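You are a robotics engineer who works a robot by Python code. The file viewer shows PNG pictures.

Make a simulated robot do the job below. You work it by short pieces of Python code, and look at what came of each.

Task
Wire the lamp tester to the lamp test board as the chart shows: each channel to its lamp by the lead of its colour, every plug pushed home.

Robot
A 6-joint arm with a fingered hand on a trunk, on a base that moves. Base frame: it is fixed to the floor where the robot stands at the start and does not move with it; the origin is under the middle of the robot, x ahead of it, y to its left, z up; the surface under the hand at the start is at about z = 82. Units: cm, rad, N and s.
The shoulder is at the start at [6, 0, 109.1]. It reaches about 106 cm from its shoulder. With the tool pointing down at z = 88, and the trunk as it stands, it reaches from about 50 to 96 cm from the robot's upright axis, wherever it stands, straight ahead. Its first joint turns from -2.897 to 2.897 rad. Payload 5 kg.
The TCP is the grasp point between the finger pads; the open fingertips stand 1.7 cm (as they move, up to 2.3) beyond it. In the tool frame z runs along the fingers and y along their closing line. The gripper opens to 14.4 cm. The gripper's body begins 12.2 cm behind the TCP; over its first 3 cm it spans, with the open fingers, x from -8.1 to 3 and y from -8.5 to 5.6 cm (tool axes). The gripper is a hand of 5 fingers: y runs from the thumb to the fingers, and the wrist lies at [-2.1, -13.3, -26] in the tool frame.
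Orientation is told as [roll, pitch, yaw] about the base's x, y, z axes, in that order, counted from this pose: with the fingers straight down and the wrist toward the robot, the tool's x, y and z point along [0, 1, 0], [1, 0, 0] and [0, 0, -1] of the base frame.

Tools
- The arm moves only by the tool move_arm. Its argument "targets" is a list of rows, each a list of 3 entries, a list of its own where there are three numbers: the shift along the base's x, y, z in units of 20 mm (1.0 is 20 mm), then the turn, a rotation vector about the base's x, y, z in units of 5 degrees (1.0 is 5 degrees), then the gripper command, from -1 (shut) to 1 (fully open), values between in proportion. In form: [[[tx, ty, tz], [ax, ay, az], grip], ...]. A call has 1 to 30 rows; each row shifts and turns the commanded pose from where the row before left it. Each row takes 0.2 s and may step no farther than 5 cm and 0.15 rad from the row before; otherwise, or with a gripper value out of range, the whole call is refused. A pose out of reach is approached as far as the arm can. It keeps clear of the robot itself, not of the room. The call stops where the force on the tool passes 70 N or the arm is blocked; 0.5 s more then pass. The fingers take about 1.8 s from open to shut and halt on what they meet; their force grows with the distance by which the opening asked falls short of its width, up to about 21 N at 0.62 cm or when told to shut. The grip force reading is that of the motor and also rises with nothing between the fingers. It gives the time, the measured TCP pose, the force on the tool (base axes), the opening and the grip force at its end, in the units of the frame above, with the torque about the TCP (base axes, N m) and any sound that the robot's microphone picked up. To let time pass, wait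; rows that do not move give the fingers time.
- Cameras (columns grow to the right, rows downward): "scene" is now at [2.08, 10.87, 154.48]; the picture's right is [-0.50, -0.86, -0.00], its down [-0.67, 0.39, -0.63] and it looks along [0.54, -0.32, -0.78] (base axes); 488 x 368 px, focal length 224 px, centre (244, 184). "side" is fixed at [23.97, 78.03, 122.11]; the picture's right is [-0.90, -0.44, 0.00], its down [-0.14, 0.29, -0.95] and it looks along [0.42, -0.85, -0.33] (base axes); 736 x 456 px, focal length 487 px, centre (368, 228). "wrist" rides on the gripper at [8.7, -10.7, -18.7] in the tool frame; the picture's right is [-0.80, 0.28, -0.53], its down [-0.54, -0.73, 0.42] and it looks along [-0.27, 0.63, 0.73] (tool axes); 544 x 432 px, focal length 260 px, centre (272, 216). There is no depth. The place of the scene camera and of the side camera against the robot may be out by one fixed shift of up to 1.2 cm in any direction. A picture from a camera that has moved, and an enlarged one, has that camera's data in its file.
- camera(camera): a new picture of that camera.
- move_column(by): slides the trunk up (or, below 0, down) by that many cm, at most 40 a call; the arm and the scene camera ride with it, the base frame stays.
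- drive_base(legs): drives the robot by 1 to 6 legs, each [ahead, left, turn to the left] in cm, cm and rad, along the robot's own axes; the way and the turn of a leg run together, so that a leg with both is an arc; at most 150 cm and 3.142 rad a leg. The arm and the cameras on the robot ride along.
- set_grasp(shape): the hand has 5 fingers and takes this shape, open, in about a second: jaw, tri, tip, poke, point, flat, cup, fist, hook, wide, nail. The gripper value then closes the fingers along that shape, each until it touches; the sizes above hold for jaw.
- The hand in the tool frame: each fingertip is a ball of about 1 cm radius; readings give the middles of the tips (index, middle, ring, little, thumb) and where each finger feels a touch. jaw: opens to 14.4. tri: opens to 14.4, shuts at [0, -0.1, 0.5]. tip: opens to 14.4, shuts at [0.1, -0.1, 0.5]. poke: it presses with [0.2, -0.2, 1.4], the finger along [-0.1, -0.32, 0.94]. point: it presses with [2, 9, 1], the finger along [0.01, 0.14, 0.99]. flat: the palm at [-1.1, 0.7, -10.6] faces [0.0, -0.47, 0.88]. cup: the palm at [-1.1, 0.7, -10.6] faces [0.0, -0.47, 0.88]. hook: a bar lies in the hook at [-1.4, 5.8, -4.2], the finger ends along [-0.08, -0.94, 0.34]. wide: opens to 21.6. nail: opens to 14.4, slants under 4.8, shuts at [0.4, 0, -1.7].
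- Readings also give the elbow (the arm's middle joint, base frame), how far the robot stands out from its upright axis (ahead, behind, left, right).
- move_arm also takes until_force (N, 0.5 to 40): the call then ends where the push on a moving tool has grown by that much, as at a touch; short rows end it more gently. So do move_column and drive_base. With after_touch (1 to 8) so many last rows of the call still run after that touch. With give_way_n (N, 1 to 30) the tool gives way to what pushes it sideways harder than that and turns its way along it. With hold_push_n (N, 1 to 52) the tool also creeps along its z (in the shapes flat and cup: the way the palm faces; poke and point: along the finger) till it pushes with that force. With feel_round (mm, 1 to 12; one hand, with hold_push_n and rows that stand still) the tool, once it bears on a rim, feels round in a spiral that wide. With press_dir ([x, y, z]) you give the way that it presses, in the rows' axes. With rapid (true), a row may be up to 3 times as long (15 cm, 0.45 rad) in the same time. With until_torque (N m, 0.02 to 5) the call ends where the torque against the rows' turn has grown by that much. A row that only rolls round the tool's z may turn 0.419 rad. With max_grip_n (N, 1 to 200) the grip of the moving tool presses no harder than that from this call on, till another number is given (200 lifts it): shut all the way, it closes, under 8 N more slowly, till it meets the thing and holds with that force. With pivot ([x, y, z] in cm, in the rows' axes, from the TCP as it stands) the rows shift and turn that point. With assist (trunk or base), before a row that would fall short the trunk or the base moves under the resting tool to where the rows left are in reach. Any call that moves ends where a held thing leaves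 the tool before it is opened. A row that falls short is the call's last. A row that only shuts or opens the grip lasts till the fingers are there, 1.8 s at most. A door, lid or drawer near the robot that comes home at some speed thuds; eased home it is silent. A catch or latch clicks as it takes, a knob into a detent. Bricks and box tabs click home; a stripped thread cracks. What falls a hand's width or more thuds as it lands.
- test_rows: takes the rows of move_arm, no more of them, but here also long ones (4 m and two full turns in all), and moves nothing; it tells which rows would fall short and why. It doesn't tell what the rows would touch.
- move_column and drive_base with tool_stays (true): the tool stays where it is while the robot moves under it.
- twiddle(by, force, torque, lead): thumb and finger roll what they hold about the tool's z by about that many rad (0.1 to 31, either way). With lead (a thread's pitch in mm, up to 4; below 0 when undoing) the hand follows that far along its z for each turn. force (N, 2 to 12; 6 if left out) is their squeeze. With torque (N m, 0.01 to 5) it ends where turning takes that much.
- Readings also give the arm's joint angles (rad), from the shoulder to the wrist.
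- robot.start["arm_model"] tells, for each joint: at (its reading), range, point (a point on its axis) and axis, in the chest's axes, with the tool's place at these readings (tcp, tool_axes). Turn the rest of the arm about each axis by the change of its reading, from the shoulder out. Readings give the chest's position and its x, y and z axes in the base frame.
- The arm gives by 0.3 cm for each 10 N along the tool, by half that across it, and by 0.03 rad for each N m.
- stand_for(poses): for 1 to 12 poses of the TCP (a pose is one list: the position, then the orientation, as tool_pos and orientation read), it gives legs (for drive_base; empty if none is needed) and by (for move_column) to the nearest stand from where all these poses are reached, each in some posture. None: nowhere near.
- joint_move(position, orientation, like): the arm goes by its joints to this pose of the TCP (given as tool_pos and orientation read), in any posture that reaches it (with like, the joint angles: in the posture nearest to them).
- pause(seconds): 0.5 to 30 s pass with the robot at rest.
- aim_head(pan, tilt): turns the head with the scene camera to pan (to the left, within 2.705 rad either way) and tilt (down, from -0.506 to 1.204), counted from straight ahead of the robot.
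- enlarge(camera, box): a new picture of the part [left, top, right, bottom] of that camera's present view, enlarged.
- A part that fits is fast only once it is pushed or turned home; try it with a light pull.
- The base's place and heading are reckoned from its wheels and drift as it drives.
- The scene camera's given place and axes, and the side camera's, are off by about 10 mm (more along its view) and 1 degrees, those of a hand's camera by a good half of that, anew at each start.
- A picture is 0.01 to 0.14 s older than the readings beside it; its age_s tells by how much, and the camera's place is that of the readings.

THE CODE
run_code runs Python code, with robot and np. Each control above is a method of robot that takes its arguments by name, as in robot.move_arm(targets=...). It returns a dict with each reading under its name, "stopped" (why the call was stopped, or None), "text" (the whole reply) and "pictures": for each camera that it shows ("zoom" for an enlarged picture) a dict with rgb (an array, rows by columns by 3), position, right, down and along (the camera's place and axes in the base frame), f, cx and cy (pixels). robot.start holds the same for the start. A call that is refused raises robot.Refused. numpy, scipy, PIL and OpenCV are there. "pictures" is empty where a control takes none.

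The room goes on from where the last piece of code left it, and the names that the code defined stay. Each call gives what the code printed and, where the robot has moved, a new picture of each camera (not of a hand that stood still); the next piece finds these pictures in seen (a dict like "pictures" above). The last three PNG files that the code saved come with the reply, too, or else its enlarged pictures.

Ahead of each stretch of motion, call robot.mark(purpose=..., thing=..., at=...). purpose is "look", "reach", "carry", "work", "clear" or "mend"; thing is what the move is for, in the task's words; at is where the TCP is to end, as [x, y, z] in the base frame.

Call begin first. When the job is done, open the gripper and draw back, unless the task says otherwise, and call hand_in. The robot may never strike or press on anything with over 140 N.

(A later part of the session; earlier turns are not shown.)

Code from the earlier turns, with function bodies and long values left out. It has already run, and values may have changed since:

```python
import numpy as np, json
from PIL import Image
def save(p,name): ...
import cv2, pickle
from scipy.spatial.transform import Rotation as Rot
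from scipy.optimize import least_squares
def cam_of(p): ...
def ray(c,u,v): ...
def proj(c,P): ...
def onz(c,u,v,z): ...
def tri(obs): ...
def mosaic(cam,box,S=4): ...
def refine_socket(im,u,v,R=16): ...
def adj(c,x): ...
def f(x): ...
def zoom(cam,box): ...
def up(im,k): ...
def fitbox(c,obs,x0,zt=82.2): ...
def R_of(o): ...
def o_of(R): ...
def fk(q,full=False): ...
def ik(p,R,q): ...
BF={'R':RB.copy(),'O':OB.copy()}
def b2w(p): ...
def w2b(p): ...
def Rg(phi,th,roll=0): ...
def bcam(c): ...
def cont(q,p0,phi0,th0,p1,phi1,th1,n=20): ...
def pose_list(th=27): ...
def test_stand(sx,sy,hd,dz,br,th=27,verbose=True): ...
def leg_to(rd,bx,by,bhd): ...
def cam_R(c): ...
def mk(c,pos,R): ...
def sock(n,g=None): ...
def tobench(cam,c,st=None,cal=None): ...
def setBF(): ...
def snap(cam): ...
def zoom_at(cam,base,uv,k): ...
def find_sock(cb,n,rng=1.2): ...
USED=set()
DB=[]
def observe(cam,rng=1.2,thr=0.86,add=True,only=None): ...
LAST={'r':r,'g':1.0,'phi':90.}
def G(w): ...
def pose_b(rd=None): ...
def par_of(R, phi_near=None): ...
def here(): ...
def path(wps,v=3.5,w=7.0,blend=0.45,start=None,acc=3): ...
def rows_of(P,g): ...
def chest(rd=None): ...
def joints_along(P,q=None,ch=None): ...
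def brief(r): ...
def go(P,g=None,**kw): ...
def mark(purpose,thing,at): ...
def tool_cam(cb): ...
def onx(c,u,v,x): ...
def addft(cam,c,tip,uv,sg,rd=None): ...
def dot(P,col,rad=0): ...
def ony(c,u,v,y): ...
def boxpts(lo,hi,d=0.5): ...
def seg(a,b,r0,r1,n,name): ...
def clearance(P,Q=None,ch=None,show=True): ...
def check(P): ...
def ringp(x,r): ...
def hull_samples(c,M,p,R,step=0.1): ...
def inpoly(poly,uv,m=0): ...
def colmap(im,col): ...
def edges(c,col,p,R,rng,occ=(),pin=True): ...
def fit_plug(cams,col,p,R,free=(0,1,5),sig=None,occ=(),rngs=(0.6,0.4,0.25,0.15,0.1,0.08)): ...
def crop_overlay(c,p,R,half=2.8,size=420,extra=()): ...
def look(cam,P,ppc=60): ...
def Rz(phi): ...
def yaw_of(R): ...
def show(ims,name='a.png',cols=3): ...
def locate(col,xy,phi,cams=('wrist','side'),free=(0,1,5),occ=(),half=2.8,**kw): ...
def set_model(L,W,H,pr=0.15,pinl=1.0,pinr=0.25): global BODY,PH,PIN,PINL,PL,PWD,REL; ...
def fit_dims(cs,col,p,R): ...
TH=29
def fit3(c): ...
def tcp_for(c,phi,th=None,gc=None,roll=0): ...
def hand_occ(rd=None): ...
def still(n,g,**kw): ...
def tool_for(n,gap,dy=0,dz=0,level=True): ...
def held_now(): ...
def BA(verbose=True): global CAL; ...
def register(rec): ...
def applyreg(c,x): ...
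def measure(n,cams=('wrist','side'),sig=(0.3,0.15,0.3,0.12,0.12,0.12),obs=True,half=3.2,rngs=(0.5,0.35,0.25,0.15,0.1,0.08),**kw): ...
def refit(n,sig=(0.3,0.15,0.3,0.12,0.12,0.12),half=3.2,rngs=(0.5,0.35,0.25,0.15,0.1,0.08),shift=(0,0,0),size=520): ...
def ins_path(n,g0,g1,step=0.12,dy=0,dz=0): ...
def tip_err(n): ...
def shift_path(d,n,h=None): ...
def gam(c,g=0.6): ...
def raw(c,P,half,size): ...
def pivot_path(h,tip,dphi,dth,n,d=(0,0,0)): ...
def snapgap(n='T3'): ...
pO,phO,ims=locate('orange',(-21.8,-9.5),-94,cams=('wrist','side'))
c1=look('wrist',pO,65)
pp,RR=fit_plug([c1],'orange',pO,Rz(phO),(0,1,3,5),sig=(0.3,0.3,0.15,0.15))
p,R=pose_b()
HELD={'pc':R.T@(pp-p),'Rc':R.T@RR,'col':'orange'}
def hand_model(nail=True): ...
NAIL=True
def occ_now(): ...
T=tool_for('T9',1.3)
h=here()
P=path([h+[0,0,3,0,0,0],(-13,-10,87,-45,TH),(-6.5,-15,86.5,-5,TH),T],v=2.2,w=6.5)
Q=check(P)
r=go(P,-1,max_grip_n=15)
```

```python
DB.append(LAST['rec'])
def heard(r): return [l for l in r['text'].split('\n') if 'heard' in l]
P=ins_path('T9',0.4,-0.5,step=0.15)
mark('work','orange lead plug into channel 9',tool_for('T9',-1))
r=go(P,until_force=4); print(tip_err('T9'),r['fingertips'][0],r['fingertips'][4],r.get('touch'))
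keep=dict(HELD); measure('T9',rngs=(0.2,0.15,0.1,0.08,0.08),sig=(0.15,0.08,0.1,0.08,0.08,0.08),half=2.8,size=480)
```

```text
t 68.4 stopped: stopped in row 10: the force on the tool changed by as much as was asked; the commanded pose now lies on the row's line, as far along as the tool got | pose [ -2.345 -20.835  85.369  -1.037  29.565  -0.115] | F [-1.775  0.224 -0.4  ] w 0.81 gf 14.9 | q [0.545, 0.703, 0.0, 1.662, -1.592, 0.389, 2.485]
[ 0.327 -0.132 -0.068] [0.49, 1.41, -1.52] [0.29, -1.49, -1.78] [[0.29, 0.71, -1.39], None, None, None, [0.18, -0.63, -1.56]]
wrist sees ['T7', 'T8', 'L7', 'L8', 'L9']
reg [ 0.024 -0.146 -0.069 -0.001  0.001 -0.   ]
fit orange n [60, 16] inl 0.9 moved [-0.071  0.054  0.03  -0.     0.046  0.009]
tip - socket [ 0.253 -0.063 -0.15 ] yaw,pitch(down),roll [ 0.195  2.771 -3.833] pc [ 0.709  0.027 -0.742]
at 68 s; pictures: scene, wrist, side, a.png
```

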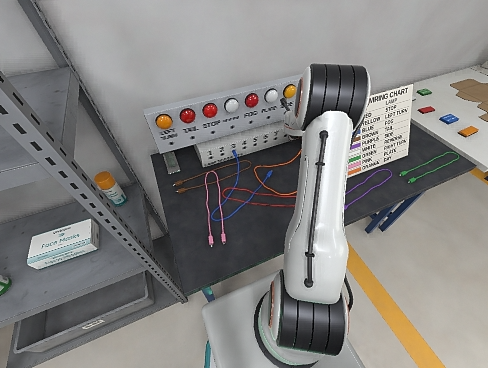

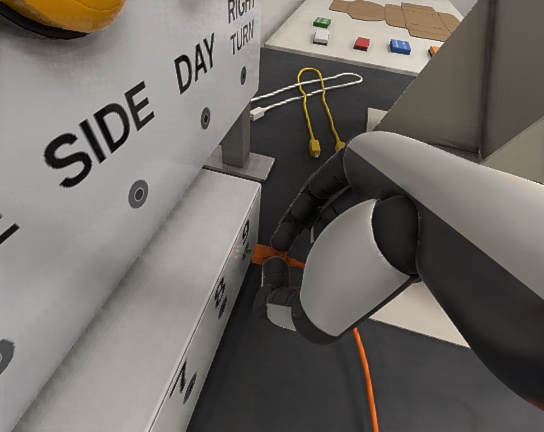

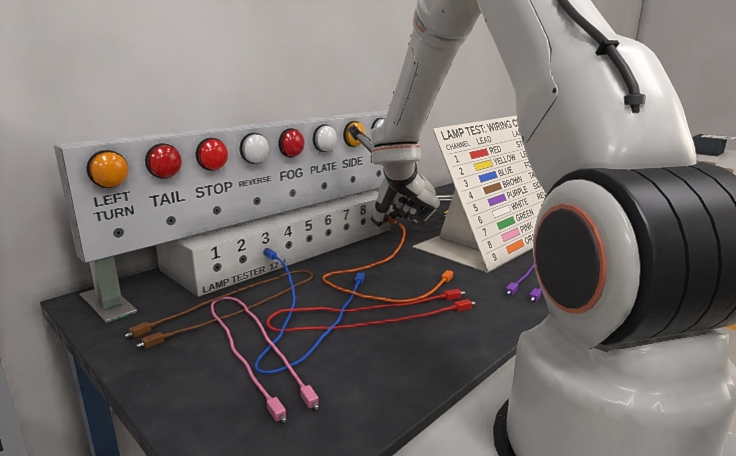

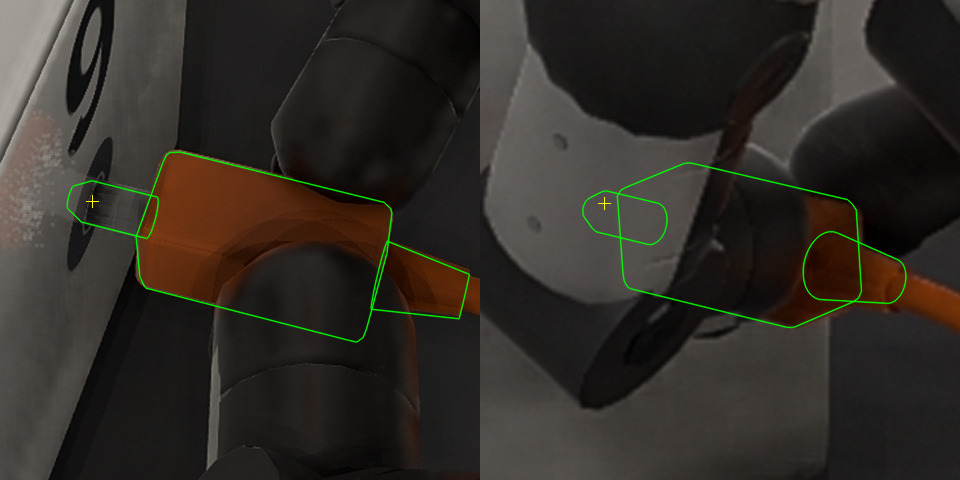

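```python
def gapshow(n,roll=0,size=420):
    c=look('wrist',sock(n)-[1.0,0,0],70); c2=look('side',sock(n)-[2,0,0],80)
    return [crop_overlay(gam(c_),sock(n)-[1.39,0,0],Rot.from_euler('x',roll,degrees=True).as_matrix(),2.6,size) for c_ in(c,c2) if c_ is not None]
r=go(shift_path([1.5,0,0],6),until_force=22,max_grip_n=18); print(heard(r),r['fingertips'][0],r['fingertips'][4],r.get('touch'))
show(gapshow('T9'))
```

```text
t 70.1 stopped: None | pose [ -1.436 -20.919  85.469  -1.037  29.565  -0.057] | F [-14.955  -0.276   1.5  ] w 0.92 gf 18.3 | q [0.538, 0.723, 0.0, 1.625, -1.531, 0.396, 2.424]
[] [0.38, 1.34, -1.58] [0.11, -1.52, -1.96] [[0.1, 0.66, -1.13], None, None, None, [-0.19, -0.63, -1.41]]
at 70 s; pictures: scene, wrist, side, a.png
```

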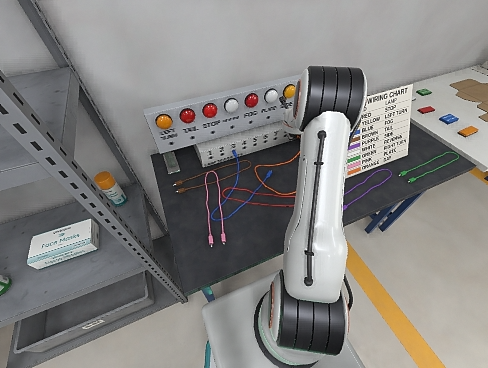

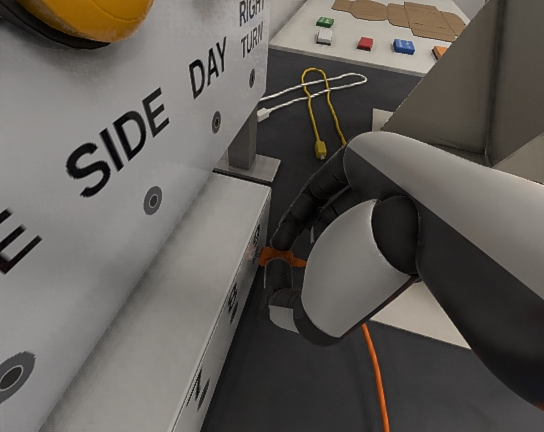

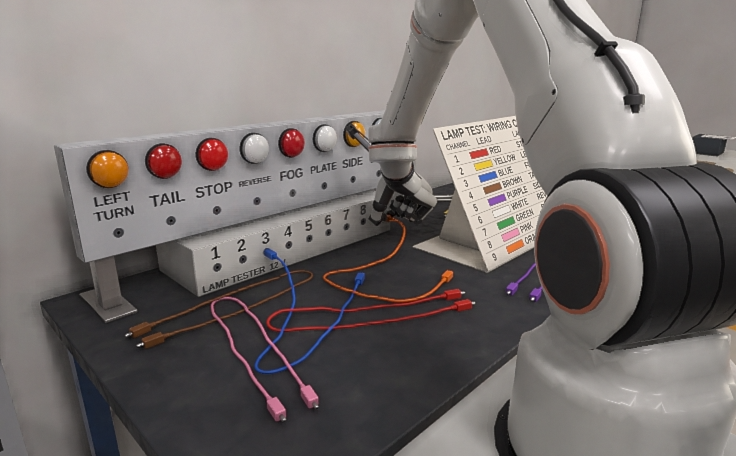

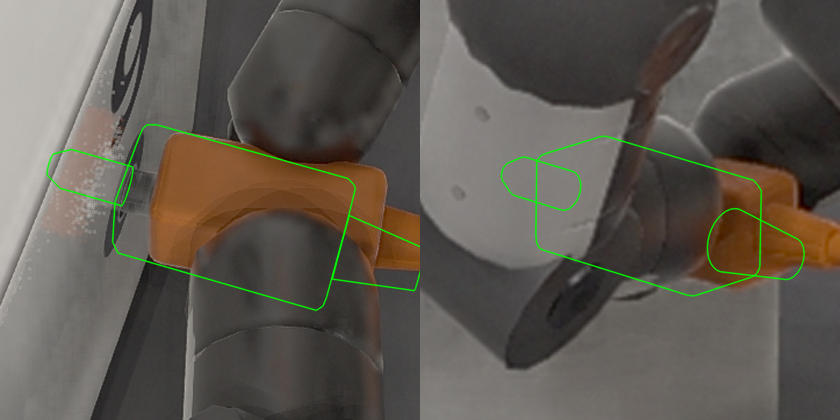

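```python
r=go(shift_path([0.55,0.12,-0.2],2),until_force=10); print(heard(r),r['fingertips'][0],r['fingertips'][4],r.get('touch'))
show(gapshow('T9'))
```

```text
t 70.9 stopped: None | pose [ -0.971 -20.734  85.429  -1.037  29.679  -0.057] | F [-16.888   1.906   2.5  ] w 0.9 gf 18.3 | q [0.531, 0.733, 0.0, 1.609, -1.522, 0.401, 2.416]
['heard: snap'] [0.38, 1.34, -1.58] [0.22, -1.48, -1.85] [[0.14, 0.65, -1.21], None, None, None, [-0.09, -0.62, -1.41]]
at 71 s; pictures: scene, wrist, side, a.png
```

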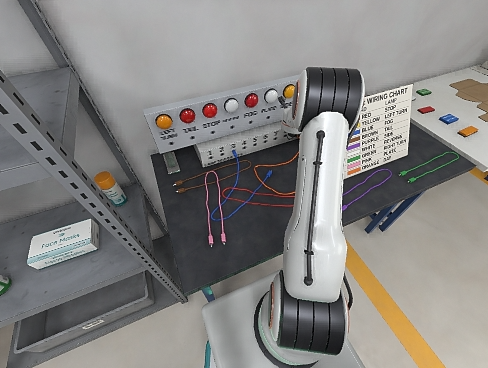

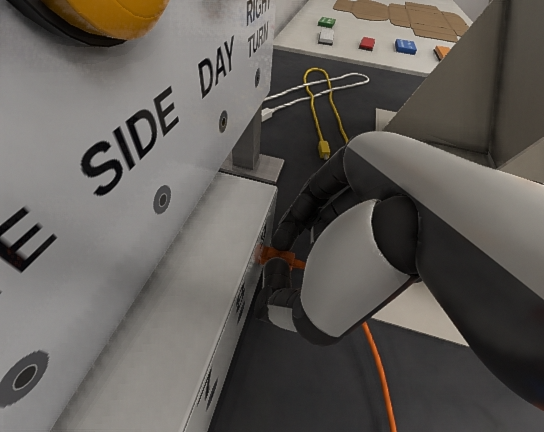

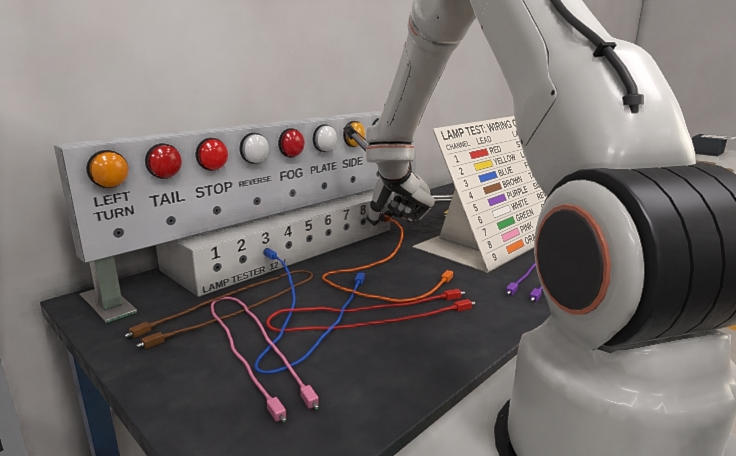

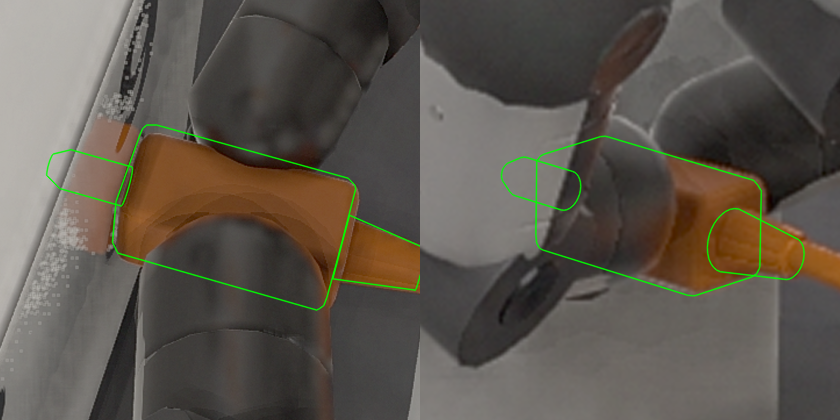

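```python
def Fb(r=None): return BF['R'].T@np.array((r or LAST['r'])['contact_force'])
def pull_check(n):
    d=(max(-Fb()[0],0)+4)/15.
    mark('work',HELD['col']+' lead plug in its socket',here()-[d,0,0,0,0,0])
    r=go(shift_path([-d,0,0],4)); print('pull',Fb(),heard(r)); USED.add(n); return r
pull_check('T9'); ims=gapshow('T9',size=360)
BA()
p2,ph2,i2=locate('orange',(-25.2,-11),-80,cams=('side',),rngs=(0.9,0.6,0.4,0.25,0.15,0.1,0.08))
pb,phb,i3=locate('blue',(-16.2,1.2),-59,cams=('side','scene'),rngs=(0.9,0.6,0.4,0.25,0.15,0.1,0.08))
show(ims+[cv2.resize(i,(360,360)) for i in i2+i3])
```

```text
t 72.0 stopped: None | pose [ -1.325 -20.54   85.339  -0.464  29.565  -0.286] | F [ 6.584 -0.335  1.2  ] w 0.77 gf 18.2 | q [0.534, 0.719, 0.0, 1.635, -1.562, 0.391, 2.454]
pull [ 6.584 -0.335  1.2  ] []
wrist [-0.163  0.722 -0.377  0.006  0.007 -0.006]
scene [-0.677  0.7    1.302  0.016  0.002  0.014]
side [-0.665  0.235 -0.62  -0.001 -0.008  0.001]
geo [ 5.197  8.596  5.002 -0.003  8.704 86.4  ]
stand [[76.692 -0.233 -0.001 -0.327]
 [76.129 -1.076  0.001 -0.336]]
('wrist', 9, 0.04, [-0.03, -0.099, -0.04, -0.001, 0.002, -0.001])
('wrist', 6, 0.1, [0.016, -0.021, 0.001, 0.0, 0.0, 0.0])
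fit orange n [53] inl 1.0 moved [ 0.844 -1.262  0.089]
  -> [-26.296 -12.05   82.6  ] -74.9
fit blue n [55, 75] inl 0.76 moved [1.089 0.334 0.054]
  -> [-15.353   0.438  82.6  ] -55.9
at 72 s; pictures: scene, wrist, side, a.png
```

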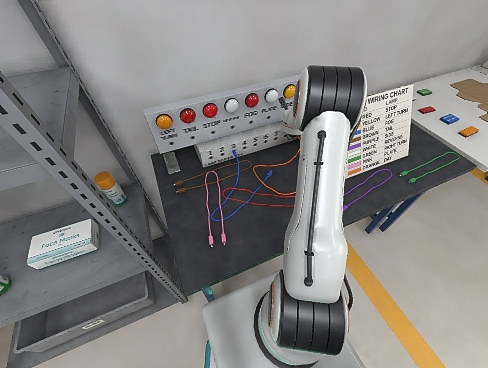

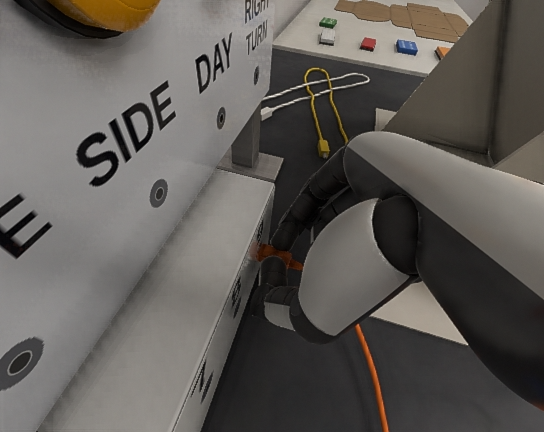

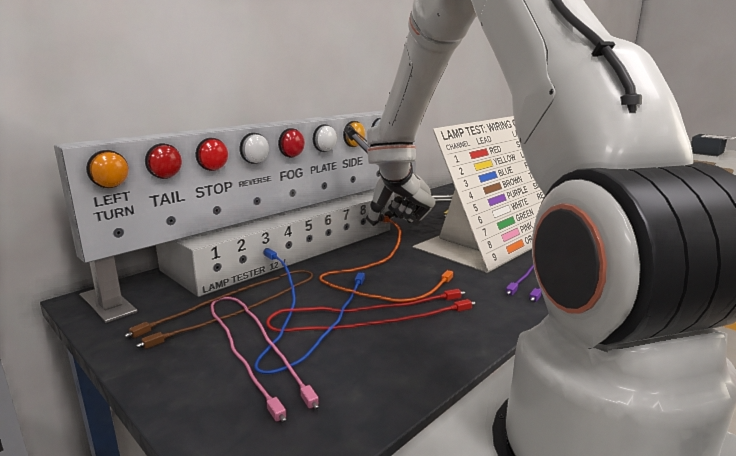

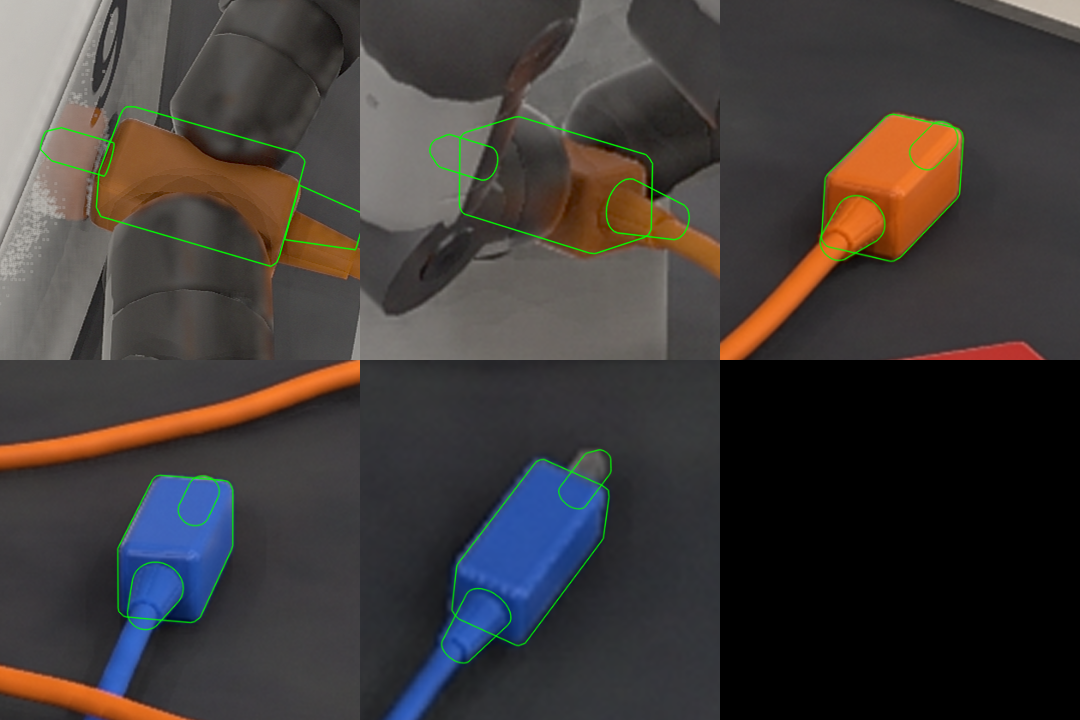

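```python
save_held=dict(HELD)
def nominal_held(col,th): return {'pc':Rg(0,th).T@np.array([0.85,0,-0.62])+np.array([0.33,0.08,-1.65]),'Rc':Rg(0,th).T,'col':col}
print(nominal_held('x',29)['pc'])
q0=np.array(LAST['r']['joint angles'])
for th in(18,22,25,29):
    HELD=nominal_held('orange',th)
    for n in('L8','L9'):
        for gap in(1.2,-1.7):
            T=tool_for(n,gap); PP=path([T],v=3,w=8); Q,E=joints_along(PP)
            o=clearance([T],Q[-1:],show=False); print(th,n,gap,round(E[-1],2),[x[:3] for x in o if x[2] in('chart','lamps')][:5])
HELD=save_held
c2=look('side',sock('T9')+[-2.5,2,1],60); cw=look('wrist',sock('T9')+[-2.5,1,1],30)
TC=(tool_cam(c2),tool_cam(cw)); Image.fromarray(np.hstack([fit3(gam(c2)),fit3(gam(cw))])).save('a.png')
```

```text
[ 0.773  0.08  -0.696]
18 L8 1.2 0.0 [(2.5, 'palm', 'lamps'), (3.1, 'thumb', 'lamps'), (3.5, 'index', 'lamps')]
18 L8 -1.7 0.0 [(-0.3, 'palm', 'lamps'), (0.7, 'thumb', 'lamps'), (1.3, 'index', 'lamps'), (2.7, 'curled', 'lamps'), (3.2, 'camera', 'lamps')]
18 L9 1.2 0.0 [(2.5, 'palm', 'lamps'), (3.1, 'thumb', 'lamps'), (3.5, 'index', 'lamps')]
18 L9 -1.7 0.0 [(-0.3, 'palm', 'lamps'), (0.7, 'thumb', 'lamps'), (1.3, 'index', 'lamps'), (2.7, 'curled', 'lamps'), (3.2, 'camera', 'lamps')]
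22 L8 1.2 0.0 [(3.1, 'palm', 'lamps'), (3.6, 'thumb', 'lamps'), (3.9, 'flange', 'chart'), (3.9, 'index', 'lamps'), (4.0, 'palm', 'chart')]
22 L8 -1.7 0.0 [(0.4, 'palm', 'lamps'), (1.3, 'thumb', 'lamps'), (1.7, 'index', 'lamps'), (3.3, 'curled', 'lamps'), (3.5, 'camera', 'lamps')]
22 L9 1.2 0.0 [(3.1, 'palm', 'lamps'), (3.6, 'flange', 'chart'), (3.6, 'thumb', 'lamps'), (3.9, 'index', 'lamps'), (4.0, 'palm', 'chart')]
22 L9 -1.7 0.0 [(0.4, 'palm', 'lamps'), (1.3, 'thumb', 'lamps'), (1.7, 'index', 'lamps'), (3.3, 'curled', 'lamps'), (3.5, 'camera', 'lamps')]
25 L8 1.2 0.0 [(3.2, 'flange', 'chart'), (3.5, 'palm', 'lamps'), (3.6, 'palm', 'chart'), (3.9, 'thumb', 'lamps')]
25 L8 -1.7 0.0 [(0.8, 'palm', 'lamps'), (1.7, 'thumb', 'lamps'), (2.0, 'index', 'lamps'), (3.7, 'curled', 'lamps'), (3.8, 'camera', 'lamps')]
25 L9 1.2 0.0 [(2.7, 'flange', 'chart'), (3.4, 'wrist', 'chart'), (3.5, 'palm', 'lamps'), (3.6, 'palm', 'chart'), (3.9, 'thumb', 'lamps')]
25 L9 -1.7 0.0 [(0.8, 'palm', 'lamps'), (1.7, 'thumb', 'lamps'), (2.0, 'index', 'lamps'), (3.6, 'curled', 'lamps'), (3.8, 'camera', 'lamps')]
29 L8 1.2 0.0 [(2.2, 'flange', 'chart'), (3.2, 'palm', 'chart')]
29 L8 -1.7 0.0 [(1.5, 'palm', 'lamps'), (2.1, 'thumb', 'lamps'), (2.5, 'index', 'lamps')]
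29 L9 1.2 0.0 [(1.4, 'flange', 'chart'), (2.1, 'wrist', 'chart'), (3.2, 'palm', 'chart'), (3.4, 'forearm', 'chart')]
29 L9 -1.7 0.0 [(1.5, 'palm', 'lamps'), (2.1, 'thumb', 'lamps'), (2.5, 'index', 'lamps'), (3.2, 'wrist', 'chart'), (3.9, 'flange', 'chart')]
at 72 s; pictures: a.png
```

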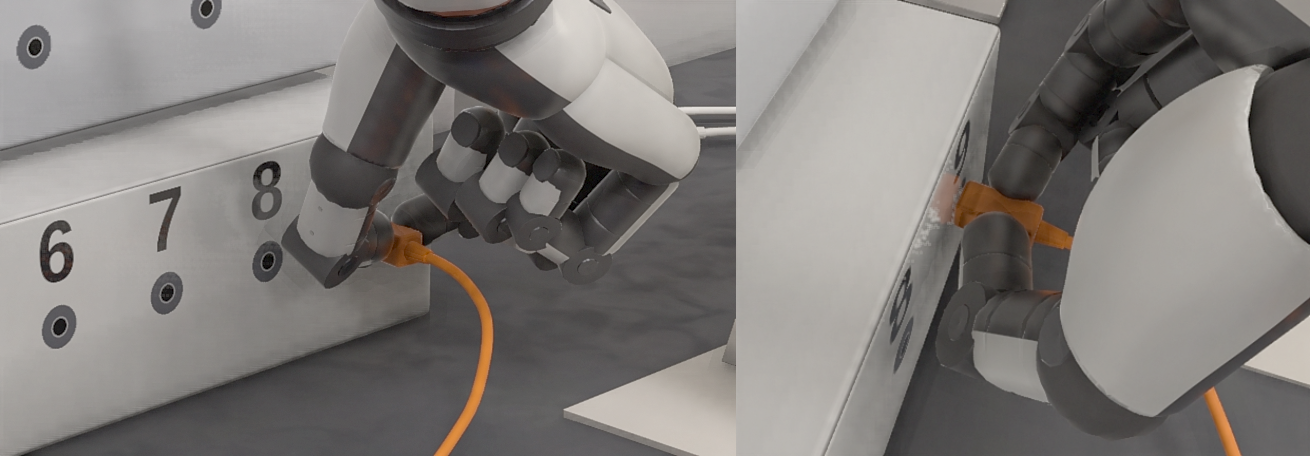

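```python
k=432/456
def ff(x): return np.r_[proj(TC[0],[x[0]-1.15,x[1],x[2]])-[343,268],proj(TC[1],[x[0]+1.15,x[1],x[2]])-np.array([220,326])*k]
s_=least_squares(ff,[0.3,-4.5,-2.4]); print('thumb IP',s_.x,s_.fun, LAST['r']['fingertips'][4])
GN=np.array([0.33,0.05,-1.68])
BACK=0.8; ZHOV=84.9
def grasp_pose(p,phi,z,th=None,back=None,side=0.):
    th=TH if th is None else th; c=np.array(p)+Rz(phi)@[-(BACK if back is None else back),side,0]
    return np.r_[tcp_for([c[0],c[1],z],phi,th,GN),phi,th,0]
def leave_and_go(wps,opening=2.3,up=(-1.5,0,3.5),v=3.2,w=7,run=True,thing='next plug'):
    """open while easing the pull, rise off the plug, then on through wps"""
    h=here(); pre=np.array([h,h+[0.1,0,0,0,0,0],h+[0.2,0,0.02,0,0,0],h+[0.2,0,0.15,0,0,0]])
    P=np.vstack([pre[:-1],path([pre[-1]+np.r_[up,0,0,0]]+list(wps),start=pre[-1],v=v,w=w)])
    Q=check(P)
    if run:
        mark('reach',thing,P[-1]); return go(P,G(opening))
    return P
def refine(col,p,phi,cams=('wrist',),**kw):
    return locate(col,p,phi,cams=cams,occ=occ_now(),**kw)
TH=26
g1=grasp_pose(p2,ph2,ZHOV)
r=leave_and_go([(-10,-14,90,-25,TH),g1+[0,0,3.5,0,0,0],g1],thing='orange lead, second plug')
p2,ph2,ims=refine('orange',p2,ph2); show(ims+gapshow('T9')[-1:])
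```

```text
thumb IP [ 0.05  -4.616 -2.412] [-2.832  0.707  1.886 -1.158] [0.48, -1.55, -1.8]
rows 18 ik err 0.0 min|q6| 0.39 max dq 0.14 q end [ 0.352  0.62   0.     1.857 -1.149  1.389  2.778]
clear: [(0.6, 'thumbtip', 'tester', 2), (0.7, 'indextip', 'tester', 3), (0.8, 'thumb', 'tester', 2), (1.2, 'index', 'tester', 3), (1.8, 'thumbtip', 'table', 18), (1.9, 'indextip', 'table', 18), (2.4, 'thumb', 'table', 18), (2.5, 'palm', 'chart', 7), (2.7, 'index', 'chart', 11)]
t 77.8 stopped: None | pose [-26.719 -11.692  83.209 -75.148  26.012  -0.   ] | F [ 0.255 -0.123 -0.5  ] w 2.35 gf 0.0 | q [0.353, 0.618, 0.0, 1.862, -1.148, 1.388, 2.782]
fit orange n [66] inl 0.95 moved [-0.083 -0.152  0.006]
  -> [-26.465 -12.009  82.6  ] -74.5
wrist does not see it
at 78 s; pictures: scene, wrist, side, a.png
```

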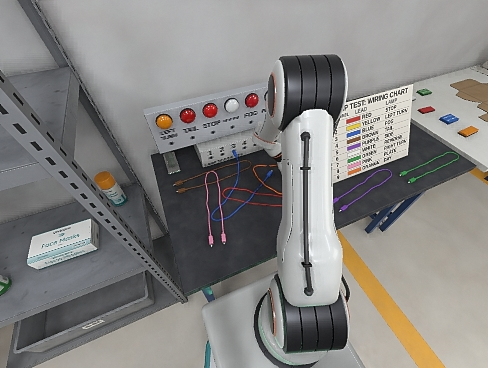

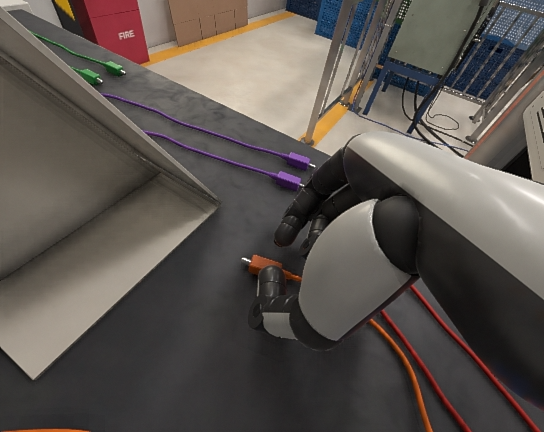

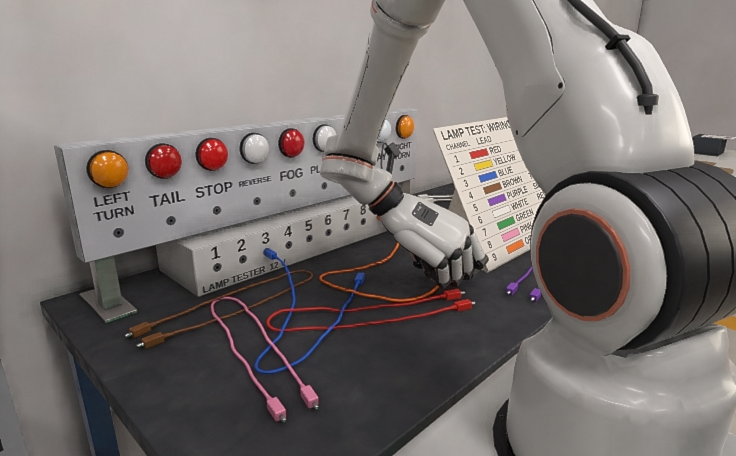

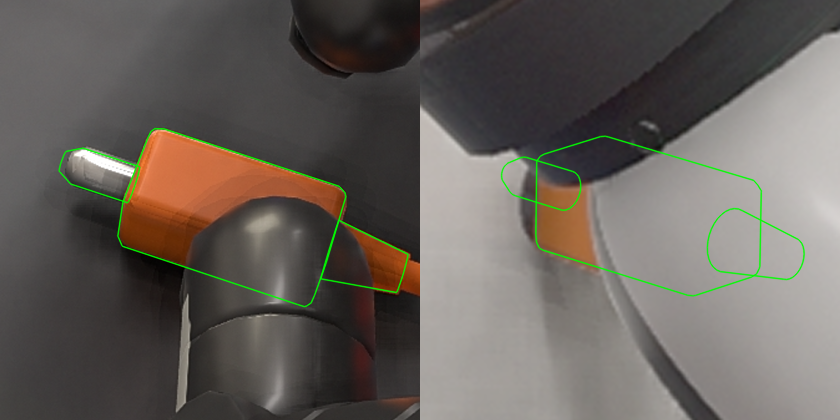

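```python
def tips_b():
    p,R=pose_b(); return (np.array(LAST['r']['fingertips'])@R.T+p)[[0,4]]
def descend_close(col,p,phi,back=None,side=0.,opening=None,zmax=83.62):
    global HELD
    g=grasp_pose(p,phi,83.35,back=back,side=side); mark('reach',col+' lead plug',g)
    h=here(); mid=g.copy(); mid[2]=h[2]-0.55*(h[2]-g[2])
    r=go(path([mid,g],v=0.5,w=2,acc=2),None if opening is None else G(opening),until_force=5)
    t=tips_b(); print('tips z',t[:,2],'touch',r.get('touch'))
    if t[:,2].mean()>zmax: print('too high, not closing'); return False
    r=still(3,-1,hold_push_n=5,press_dir=[0,0,-1],max_grip_n=13); t=tips_b(); print('tips z',t[:,2],r['fingertips'][0],r['fingertips'][4],'touch',r.get('touch'))
    c1=look('wrist',p,65)
    pp,RR=fit_plug([c1],col,np.r_[p[:2],82.62],Rz(phi),(0,1,3,5),sig=(0.3,0.3,0.1,0.15),occ=occ_now())
    pt,R=pose_b(); HELD={'pc':R.T@(pp-pt),'Rc':R.T@RR,'col':col}; print('pc',HELD['pc'],'ypr in hand',Rot.from_matrix(Rg(0,TH)@HELD['Rc']).as_euler('ZYX',degrees=True),'grip behind centre',round(float((pp-t.mean(0))@RR[:,0]),2))
    LAST['im']=crop_overlay(c1,pp,RR,3,420); show([LAST['im']])
    return 0.55<r['gripper_width']<1.2
ok=descend_close('orange',p2,ph2); print(ok)
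T=tool_for('L8',1.1); h=here()
P=path([h+[0,0,4,0,0,0],(-18,-4,103,-45,TH),(-4.5,-9,99,-5,TH),(T[0]-0.3,-19,T[2]+0.8,0,TH),T],v=3,w=7); Q=check(P)
```

```text
t 79.4 stopped: None | pose [-26.505 -11.638  81.769 -74.575  25.84   -0.172] | F [ 1.122 -1.091  3.3  ] w 2.35 gf 0.0 | q [0.351, 0.648, 0.0, 1.857, -1.147, 1.363, 2.801]
tips z [83.311 83.531] touch [None, None, [-4.71, 3.48, -3.98], None, None]
t 81.3 stopped: None | pose [-26.421 -11.514  81.639 -74.632  25.898   0.115] | F [ 0.108 -0.916  2.6  ] w 0.77 gf 13.7 | q [0.349, 0.646, 0.0, 1.862, -1.147, 1.356, 2.808]
tips z [83.271 83.37 ] [0.49, 1.27, -1.58] [0.31, -1.64, -1.77] touch [[0.22, 0.6, -1.35], None, [-4.69, 2.64, -4.16], None, [0.19, -0.73, -1.61]]
fit orange n [57] inl 0.97 moved [0.006 0.169 0.028 0.051]
pc [ 0.853  0.002 -0.677] ypr in hand [ 3.01  -0.136  1.46 ] grip behind centre 0.83
True
rows 22 ik err 0.0 min|q6| 0.58 max dq 0.13 q end [ 0.563  0.731  0.     1.338 -0.957  0.603  1.664]
clear: [(0.2, 'thumbtip', 'table', 0), (0.3, 'indextip', 'table', 0), (0.8, 'thumb', 'table', 0), (1.2, 'index', 'table', 0), (2.2, 'curled', 'table', 0), (3.1, 'thumb', 'lamps', 20), (3.2, 'palm', 'lamps', 20), (3.2, 'thumb', 'board', 22), (3.2, 'thumbtip', 'board', 22)]
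at 82 s; pictures: scene, wrist, side, a.png
```

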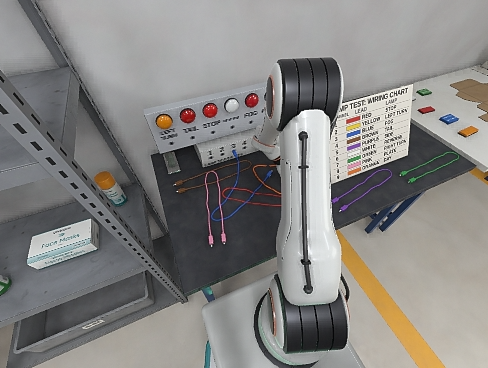

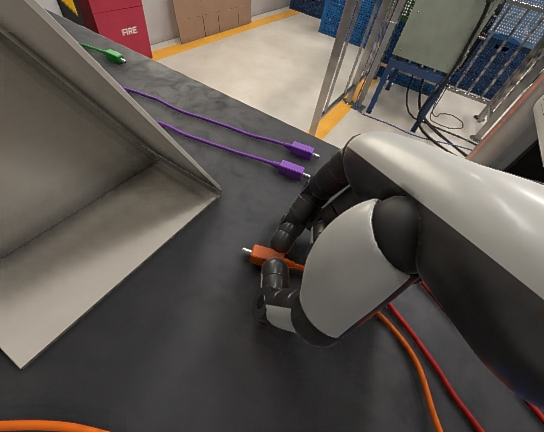

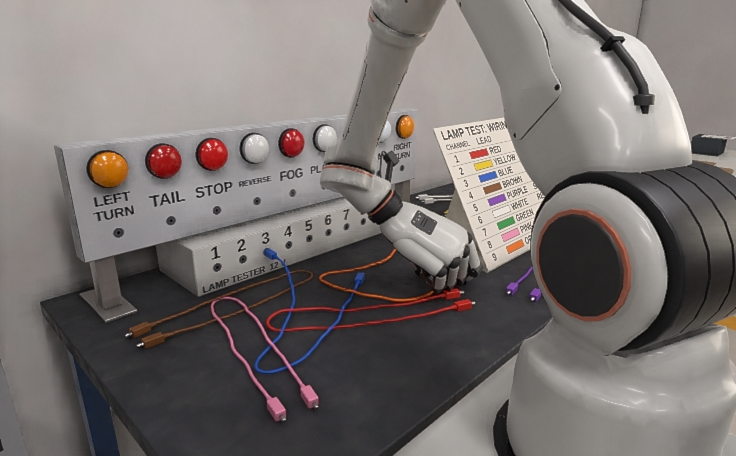

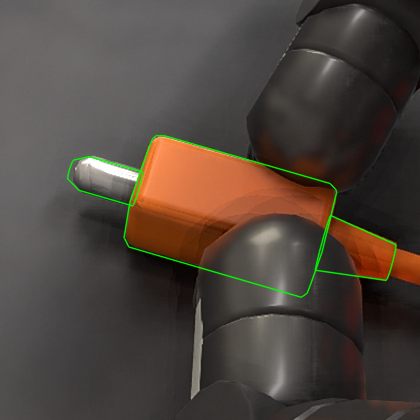

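```python
HM=[(c+np.array([0,0,0.6]) if n=='curled' and c[2]>-8 else c,r_,n) for c,r_,n in hand_model(True)]
mark('carry','orange lead plug to DAY',T)
r=go(P,-1,max_grip_n=14); print(r['fingertips'][0],r['fingertips'][4],r.get('touch'))
if not r['stopped']: measure('L8',size=460)
```

```text
t 86.4 stopped: None | pose [  1.143 -25.851  94.019  -2.945  26.012   0.057] | F [-0.25  -0.193  0.8  ] w 0.69 gf 6.5 | q [0.565, 0.726, 0.0, 1.347, -0.956, 0.595, 1.67]
[0.36, 1.29, -1.59] [0.41, -1.62, -1.78] [[0.4, 0.44, -1.53], None, None, None, [0.3, -0.71, -1.67]]
wrist sees []
reg [0. 0. 0. 0. 0. 0.]
fit orange n [69, 20] inl 0.92 moved [ 0.013  0.047 -0.106 -0.143  0.018 -0.057]
tip - socket [-1.03  -0.17  -0.238] yaw,pitch(down),roll [-3.251  0.729 -6.688] pc [ 0.817 -0.047 -0.578]
at 86 s; pictures: scene, wrist, side, a.png
```

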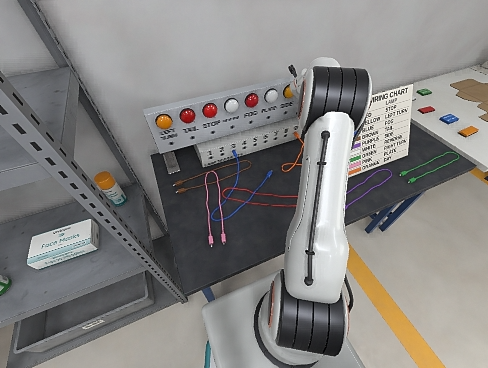

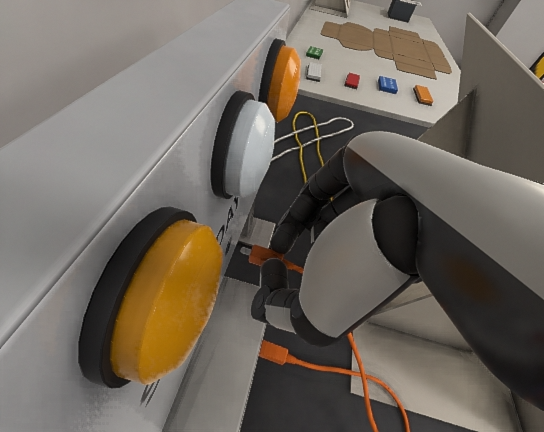

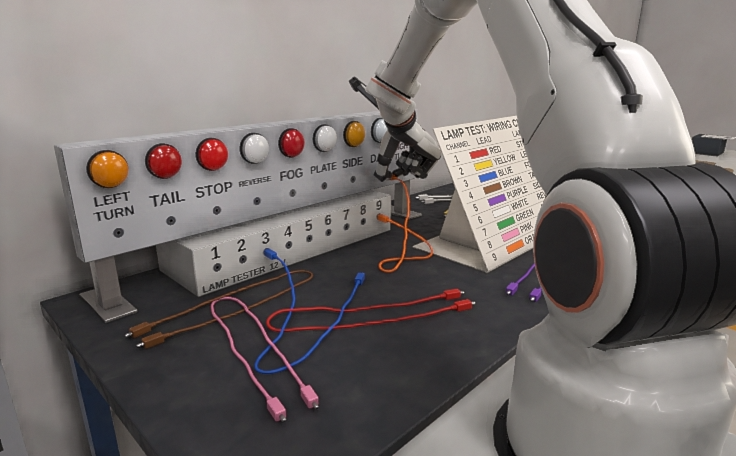

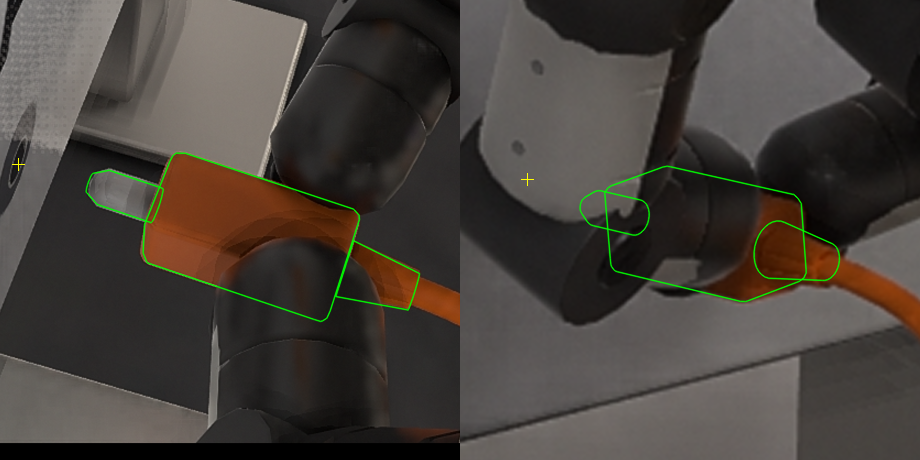

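```python
P=ins_path('L8',0.35,-0.55,step=0.15)
mark('work','orange lead plug into DAY',tool_for('L8',-1))
r=go(P,until_force=3.5); print(tip_err('L8'),r['fingertips'][0],r['fingertips'][4],r.get('touch'))
measure('L8',obs=False,rngs=(0.2,0.15,0.1,0.08,0.08),sig=(0.15,0.08,0.1,0.08,0.08,0.08),half=2.8,size=420)
```

```text
t 89.0 stopped: stopped in row 9: the force on the tool changed by as much as was asked; the commanded pose now lies on the row's line, as far along as the tool got | pose [  2.301 -25.86   94.059   0.035  26.986   0.229] | F [-1.161 -0.617  0.   ] w 0.69 gf 12.0 | q [0.572, 0.745, 0.0, 1.316, -0.888, 0.546, 1.595]
[ 0.115 -0.035 -0.15 ] [0.58, 1.33, -1.57] [0.41, -1.62, -1.78] [[0.3, 0.56, -1.26], None, None, None, [0.27, -0.74, -1.55]]
fit orange n [66, 14] inl 0.77 moved [ 0.183  0.153  0.149 -0.048 -0.007  0.007]
tip - socket [ 0.298  0.152 -0.003] yaw,pitch(down),roll [ 0.186 -0.607 -9.291] pc [ 1.04  -0.216 -0.612]
at 89 s; pictures: scene, wrist, side, a.png
```

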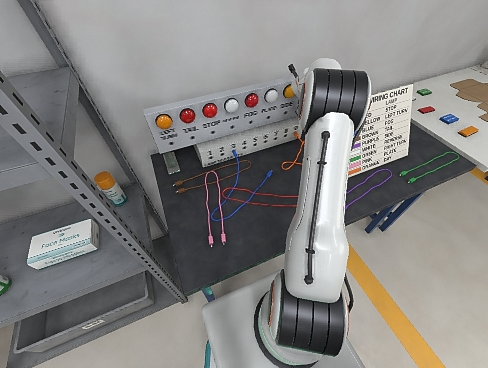

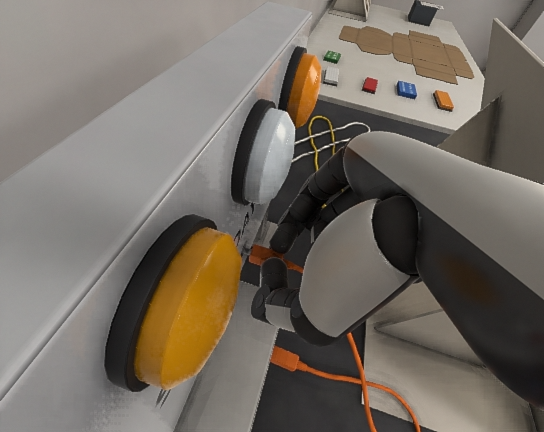

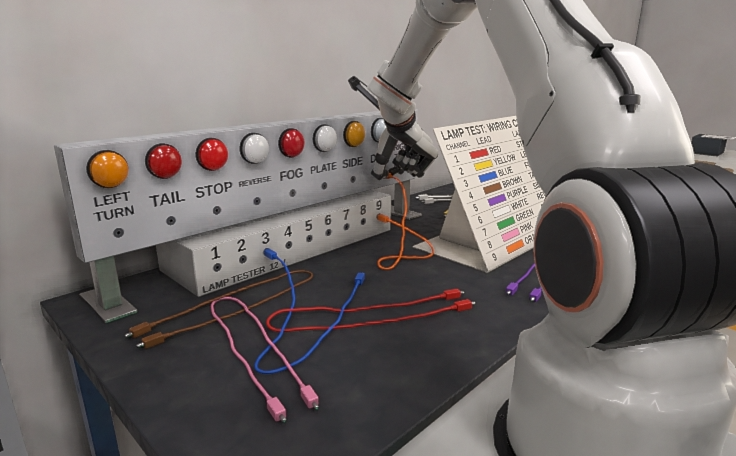

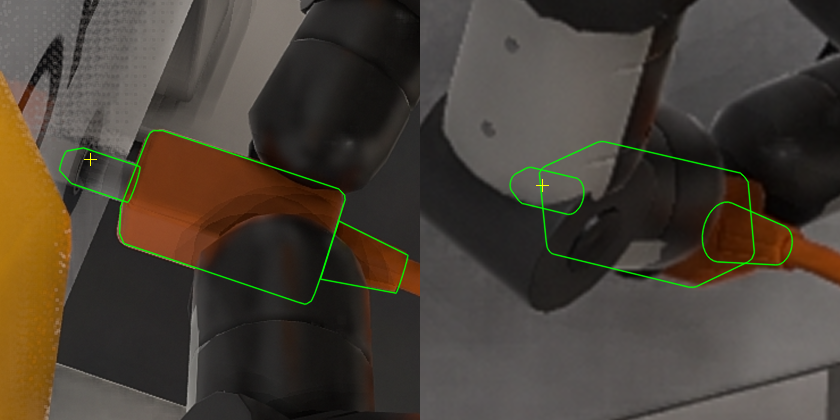

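```python
h=here(); mark('work','orange lead plug into DAY',h+[0,0,-0.8,0,0,0])
P=np.array([h,h+[0.15,0,0,0,0,0],h+[0.3,0,0,0,0,0],h+[0.3,0,0,0,0,0],h+[0.15,0,-0.05,0,0,0],h+[0.0,0,-0.3,0,0,0],h+[-0.05,0,-0.6,0,0,0],h+[-0.05,0,-0.8,0,0,0]])
r=go(P,[-1,-1,G(1.5),G(1.5),G(1.5),G(1.5),G(1.5)]); print(r['fingertips'][0],r['fingertips'][4],r.get('touch'))
c=look('wrist',sock('L8')-[1.5,0,0],70); c2=look('side',sock('L8')-[2,0,0],80)
R0_=Rot.from_euler('ZYX',[0,-7,-9],degrees=True).as_matrix(); p0_=sock('L8')+[0.3,0,0]-R0_[:,0]*2.35
pp,RR=fit_plug([c,c2],'orange',p0_,R0_,(0,1,2,3,4,5),sig=(0.2,0.2,0.2,0.3,0.15,0.15),occ=occ_now(),rngs=(0.35,0.25,0.15,0.1,0.08))
print(pp+RR[:,0]*2.35-sock('L8'),Rot.from_matrix(RR).as_euler('ZYX',degrees=True),'tips in plug frame',(tips_b()-pp)@RR)
show([crop_overlay(gam(c_),pp,RR,2.8,460,extra=[sock('L8')]) for c_ in(c,c2)])
```

```text
t 91.5 stopped: None | pose [  2.381 -25.938  93.399   0.035  26.872   0.229] | F [ 0.09   0.349 -0.1  ] w 1.61 gf 0.2 | q [0.572, 0.754, 0.0, 1.323, -0.906, 0.534, 1.621]
[0.35, 1.81, -1.58] [0.35, -1.93, -1.83] [None, None, None, None, [0.33, -0.92, -1.85]]
fit orange n [69, 13] inl 0.92 moved [-0.005 -0.014 -0.12   0.067  0.121 -0.072]
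[ 0.318 -0.235 -0.377] [-4.955 -0.627 -4.839] tips in plug frame [[-0.825 -2.024  0.096]
 [-1.26   1.657  0.651]]
at 92 s; pictures: scene, wrist, side, a.png
```

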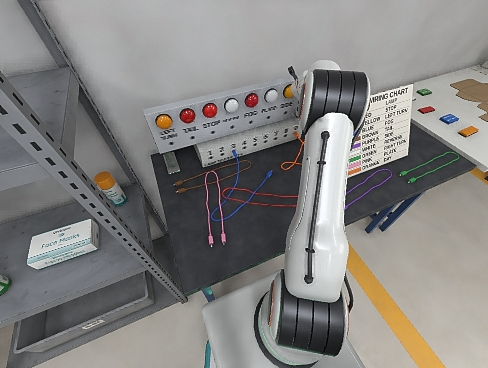

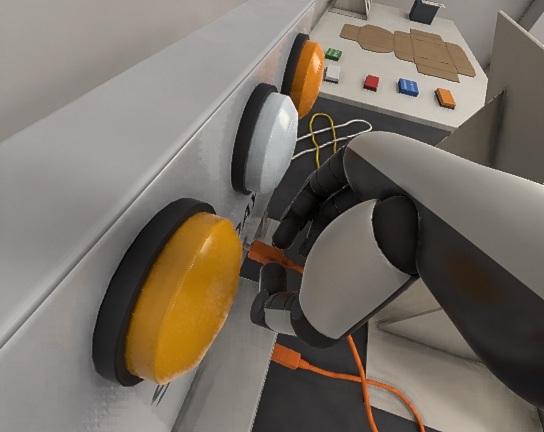

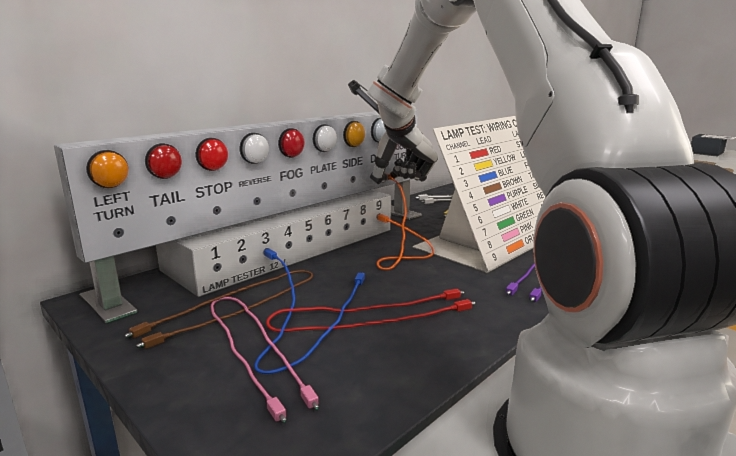

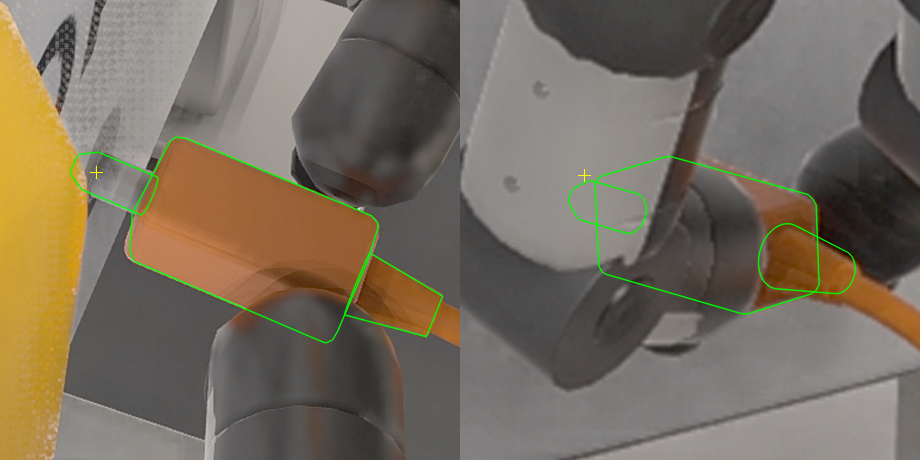

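```python
h=here()
r=go(np.array([h,h+[0.15,0.05,-0.1,0,0,0],h+[0.28,0.08,-0.15,0,0,0]])); r=still(1,-1,max_grip_n=18); print(r['fingertips'][0],r['fingertips'][4],r.get('touch'))
def fit_seated(n,col,ypr=(0,-4,-5),depth=0.3,size=440):
    """plug whose pin tip is in socket n: only depth and the three turns are free"""
    c=look('wrist',sock(n)-[1.5,0,0],70); c2=look('side',sock(n)-[2,0,0],80); cs=[c,c2]
    R0_=Rot.from_euler('ZYX',ypr,degrees=True).as_matrix(); p0_=sock(n)+[depth,0,0]-R0_[:,0]*2.35
    pp,RR=fit_plug(cs,col,p0_,R0_,(0,1,2,3,4,5),sig=(0.2,0.1,0.05,0.3,0.05,0.1),occ=occ_now(),rngs=(0.35,0.25,0.15,0.1,0.08))
    print('tip',pp+RR[:,0]*2.35-sock(n),'ypr',Rot.from_matrix(RR).as_euler('ZYX',degrees=True),'rear',pp-RR[:,0]*1.35-sock(n),'tips in plug frame',((tips_b()-pp)@RR).ravel())
    show([crop_overlay(gam(c_),pp,RR,2.8,size,extra=[sock(n)]) for c_ in cs]); return pp,RR
pp,RR=fit_seated('L8','orange')
```

```text
t 92.4 stopped: None | pose [  2.571 -25.724  93.319   0.035  26.929   0.115] | F [-0.435 -0.575 -0.4  ] w 1.55 gf 0.1 | q [0.569, 0.759, 0.0, 1.316, -0.909, 0.539, 1.627]
t 93.5 stopped: None | pose [  2.569 -25.777  93.269   0.035  26.929   0.115] | F [ 0.321 -0.312  0.3  ] w 0.88 gf 17.7 | q [0.569, 0.759, 0.0, 1.316, -0.911, 0.538, 1.627]
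[0.38, 1.36, -1.54] [0.25, -1.53, -1.92] [[0.37, 0.68, -1.57], None, None, None, [0.28, -0.6, -1.9]]
fit orange n [54, 12] inl 0.92 moved [-0.108  0.177 -0.001 -0.073  0.     0.002]
tip [ 0.194  0.181 -0.024] ypr [ 0.097 -3.986 -9.161] rear [-3.497  0.174 -0.282] tips in plug frame [-0.648 -1.495 -0.303 -0.913  1.31   0.458]
at 94 s; pictures: scene, wrist, side, a.png
```

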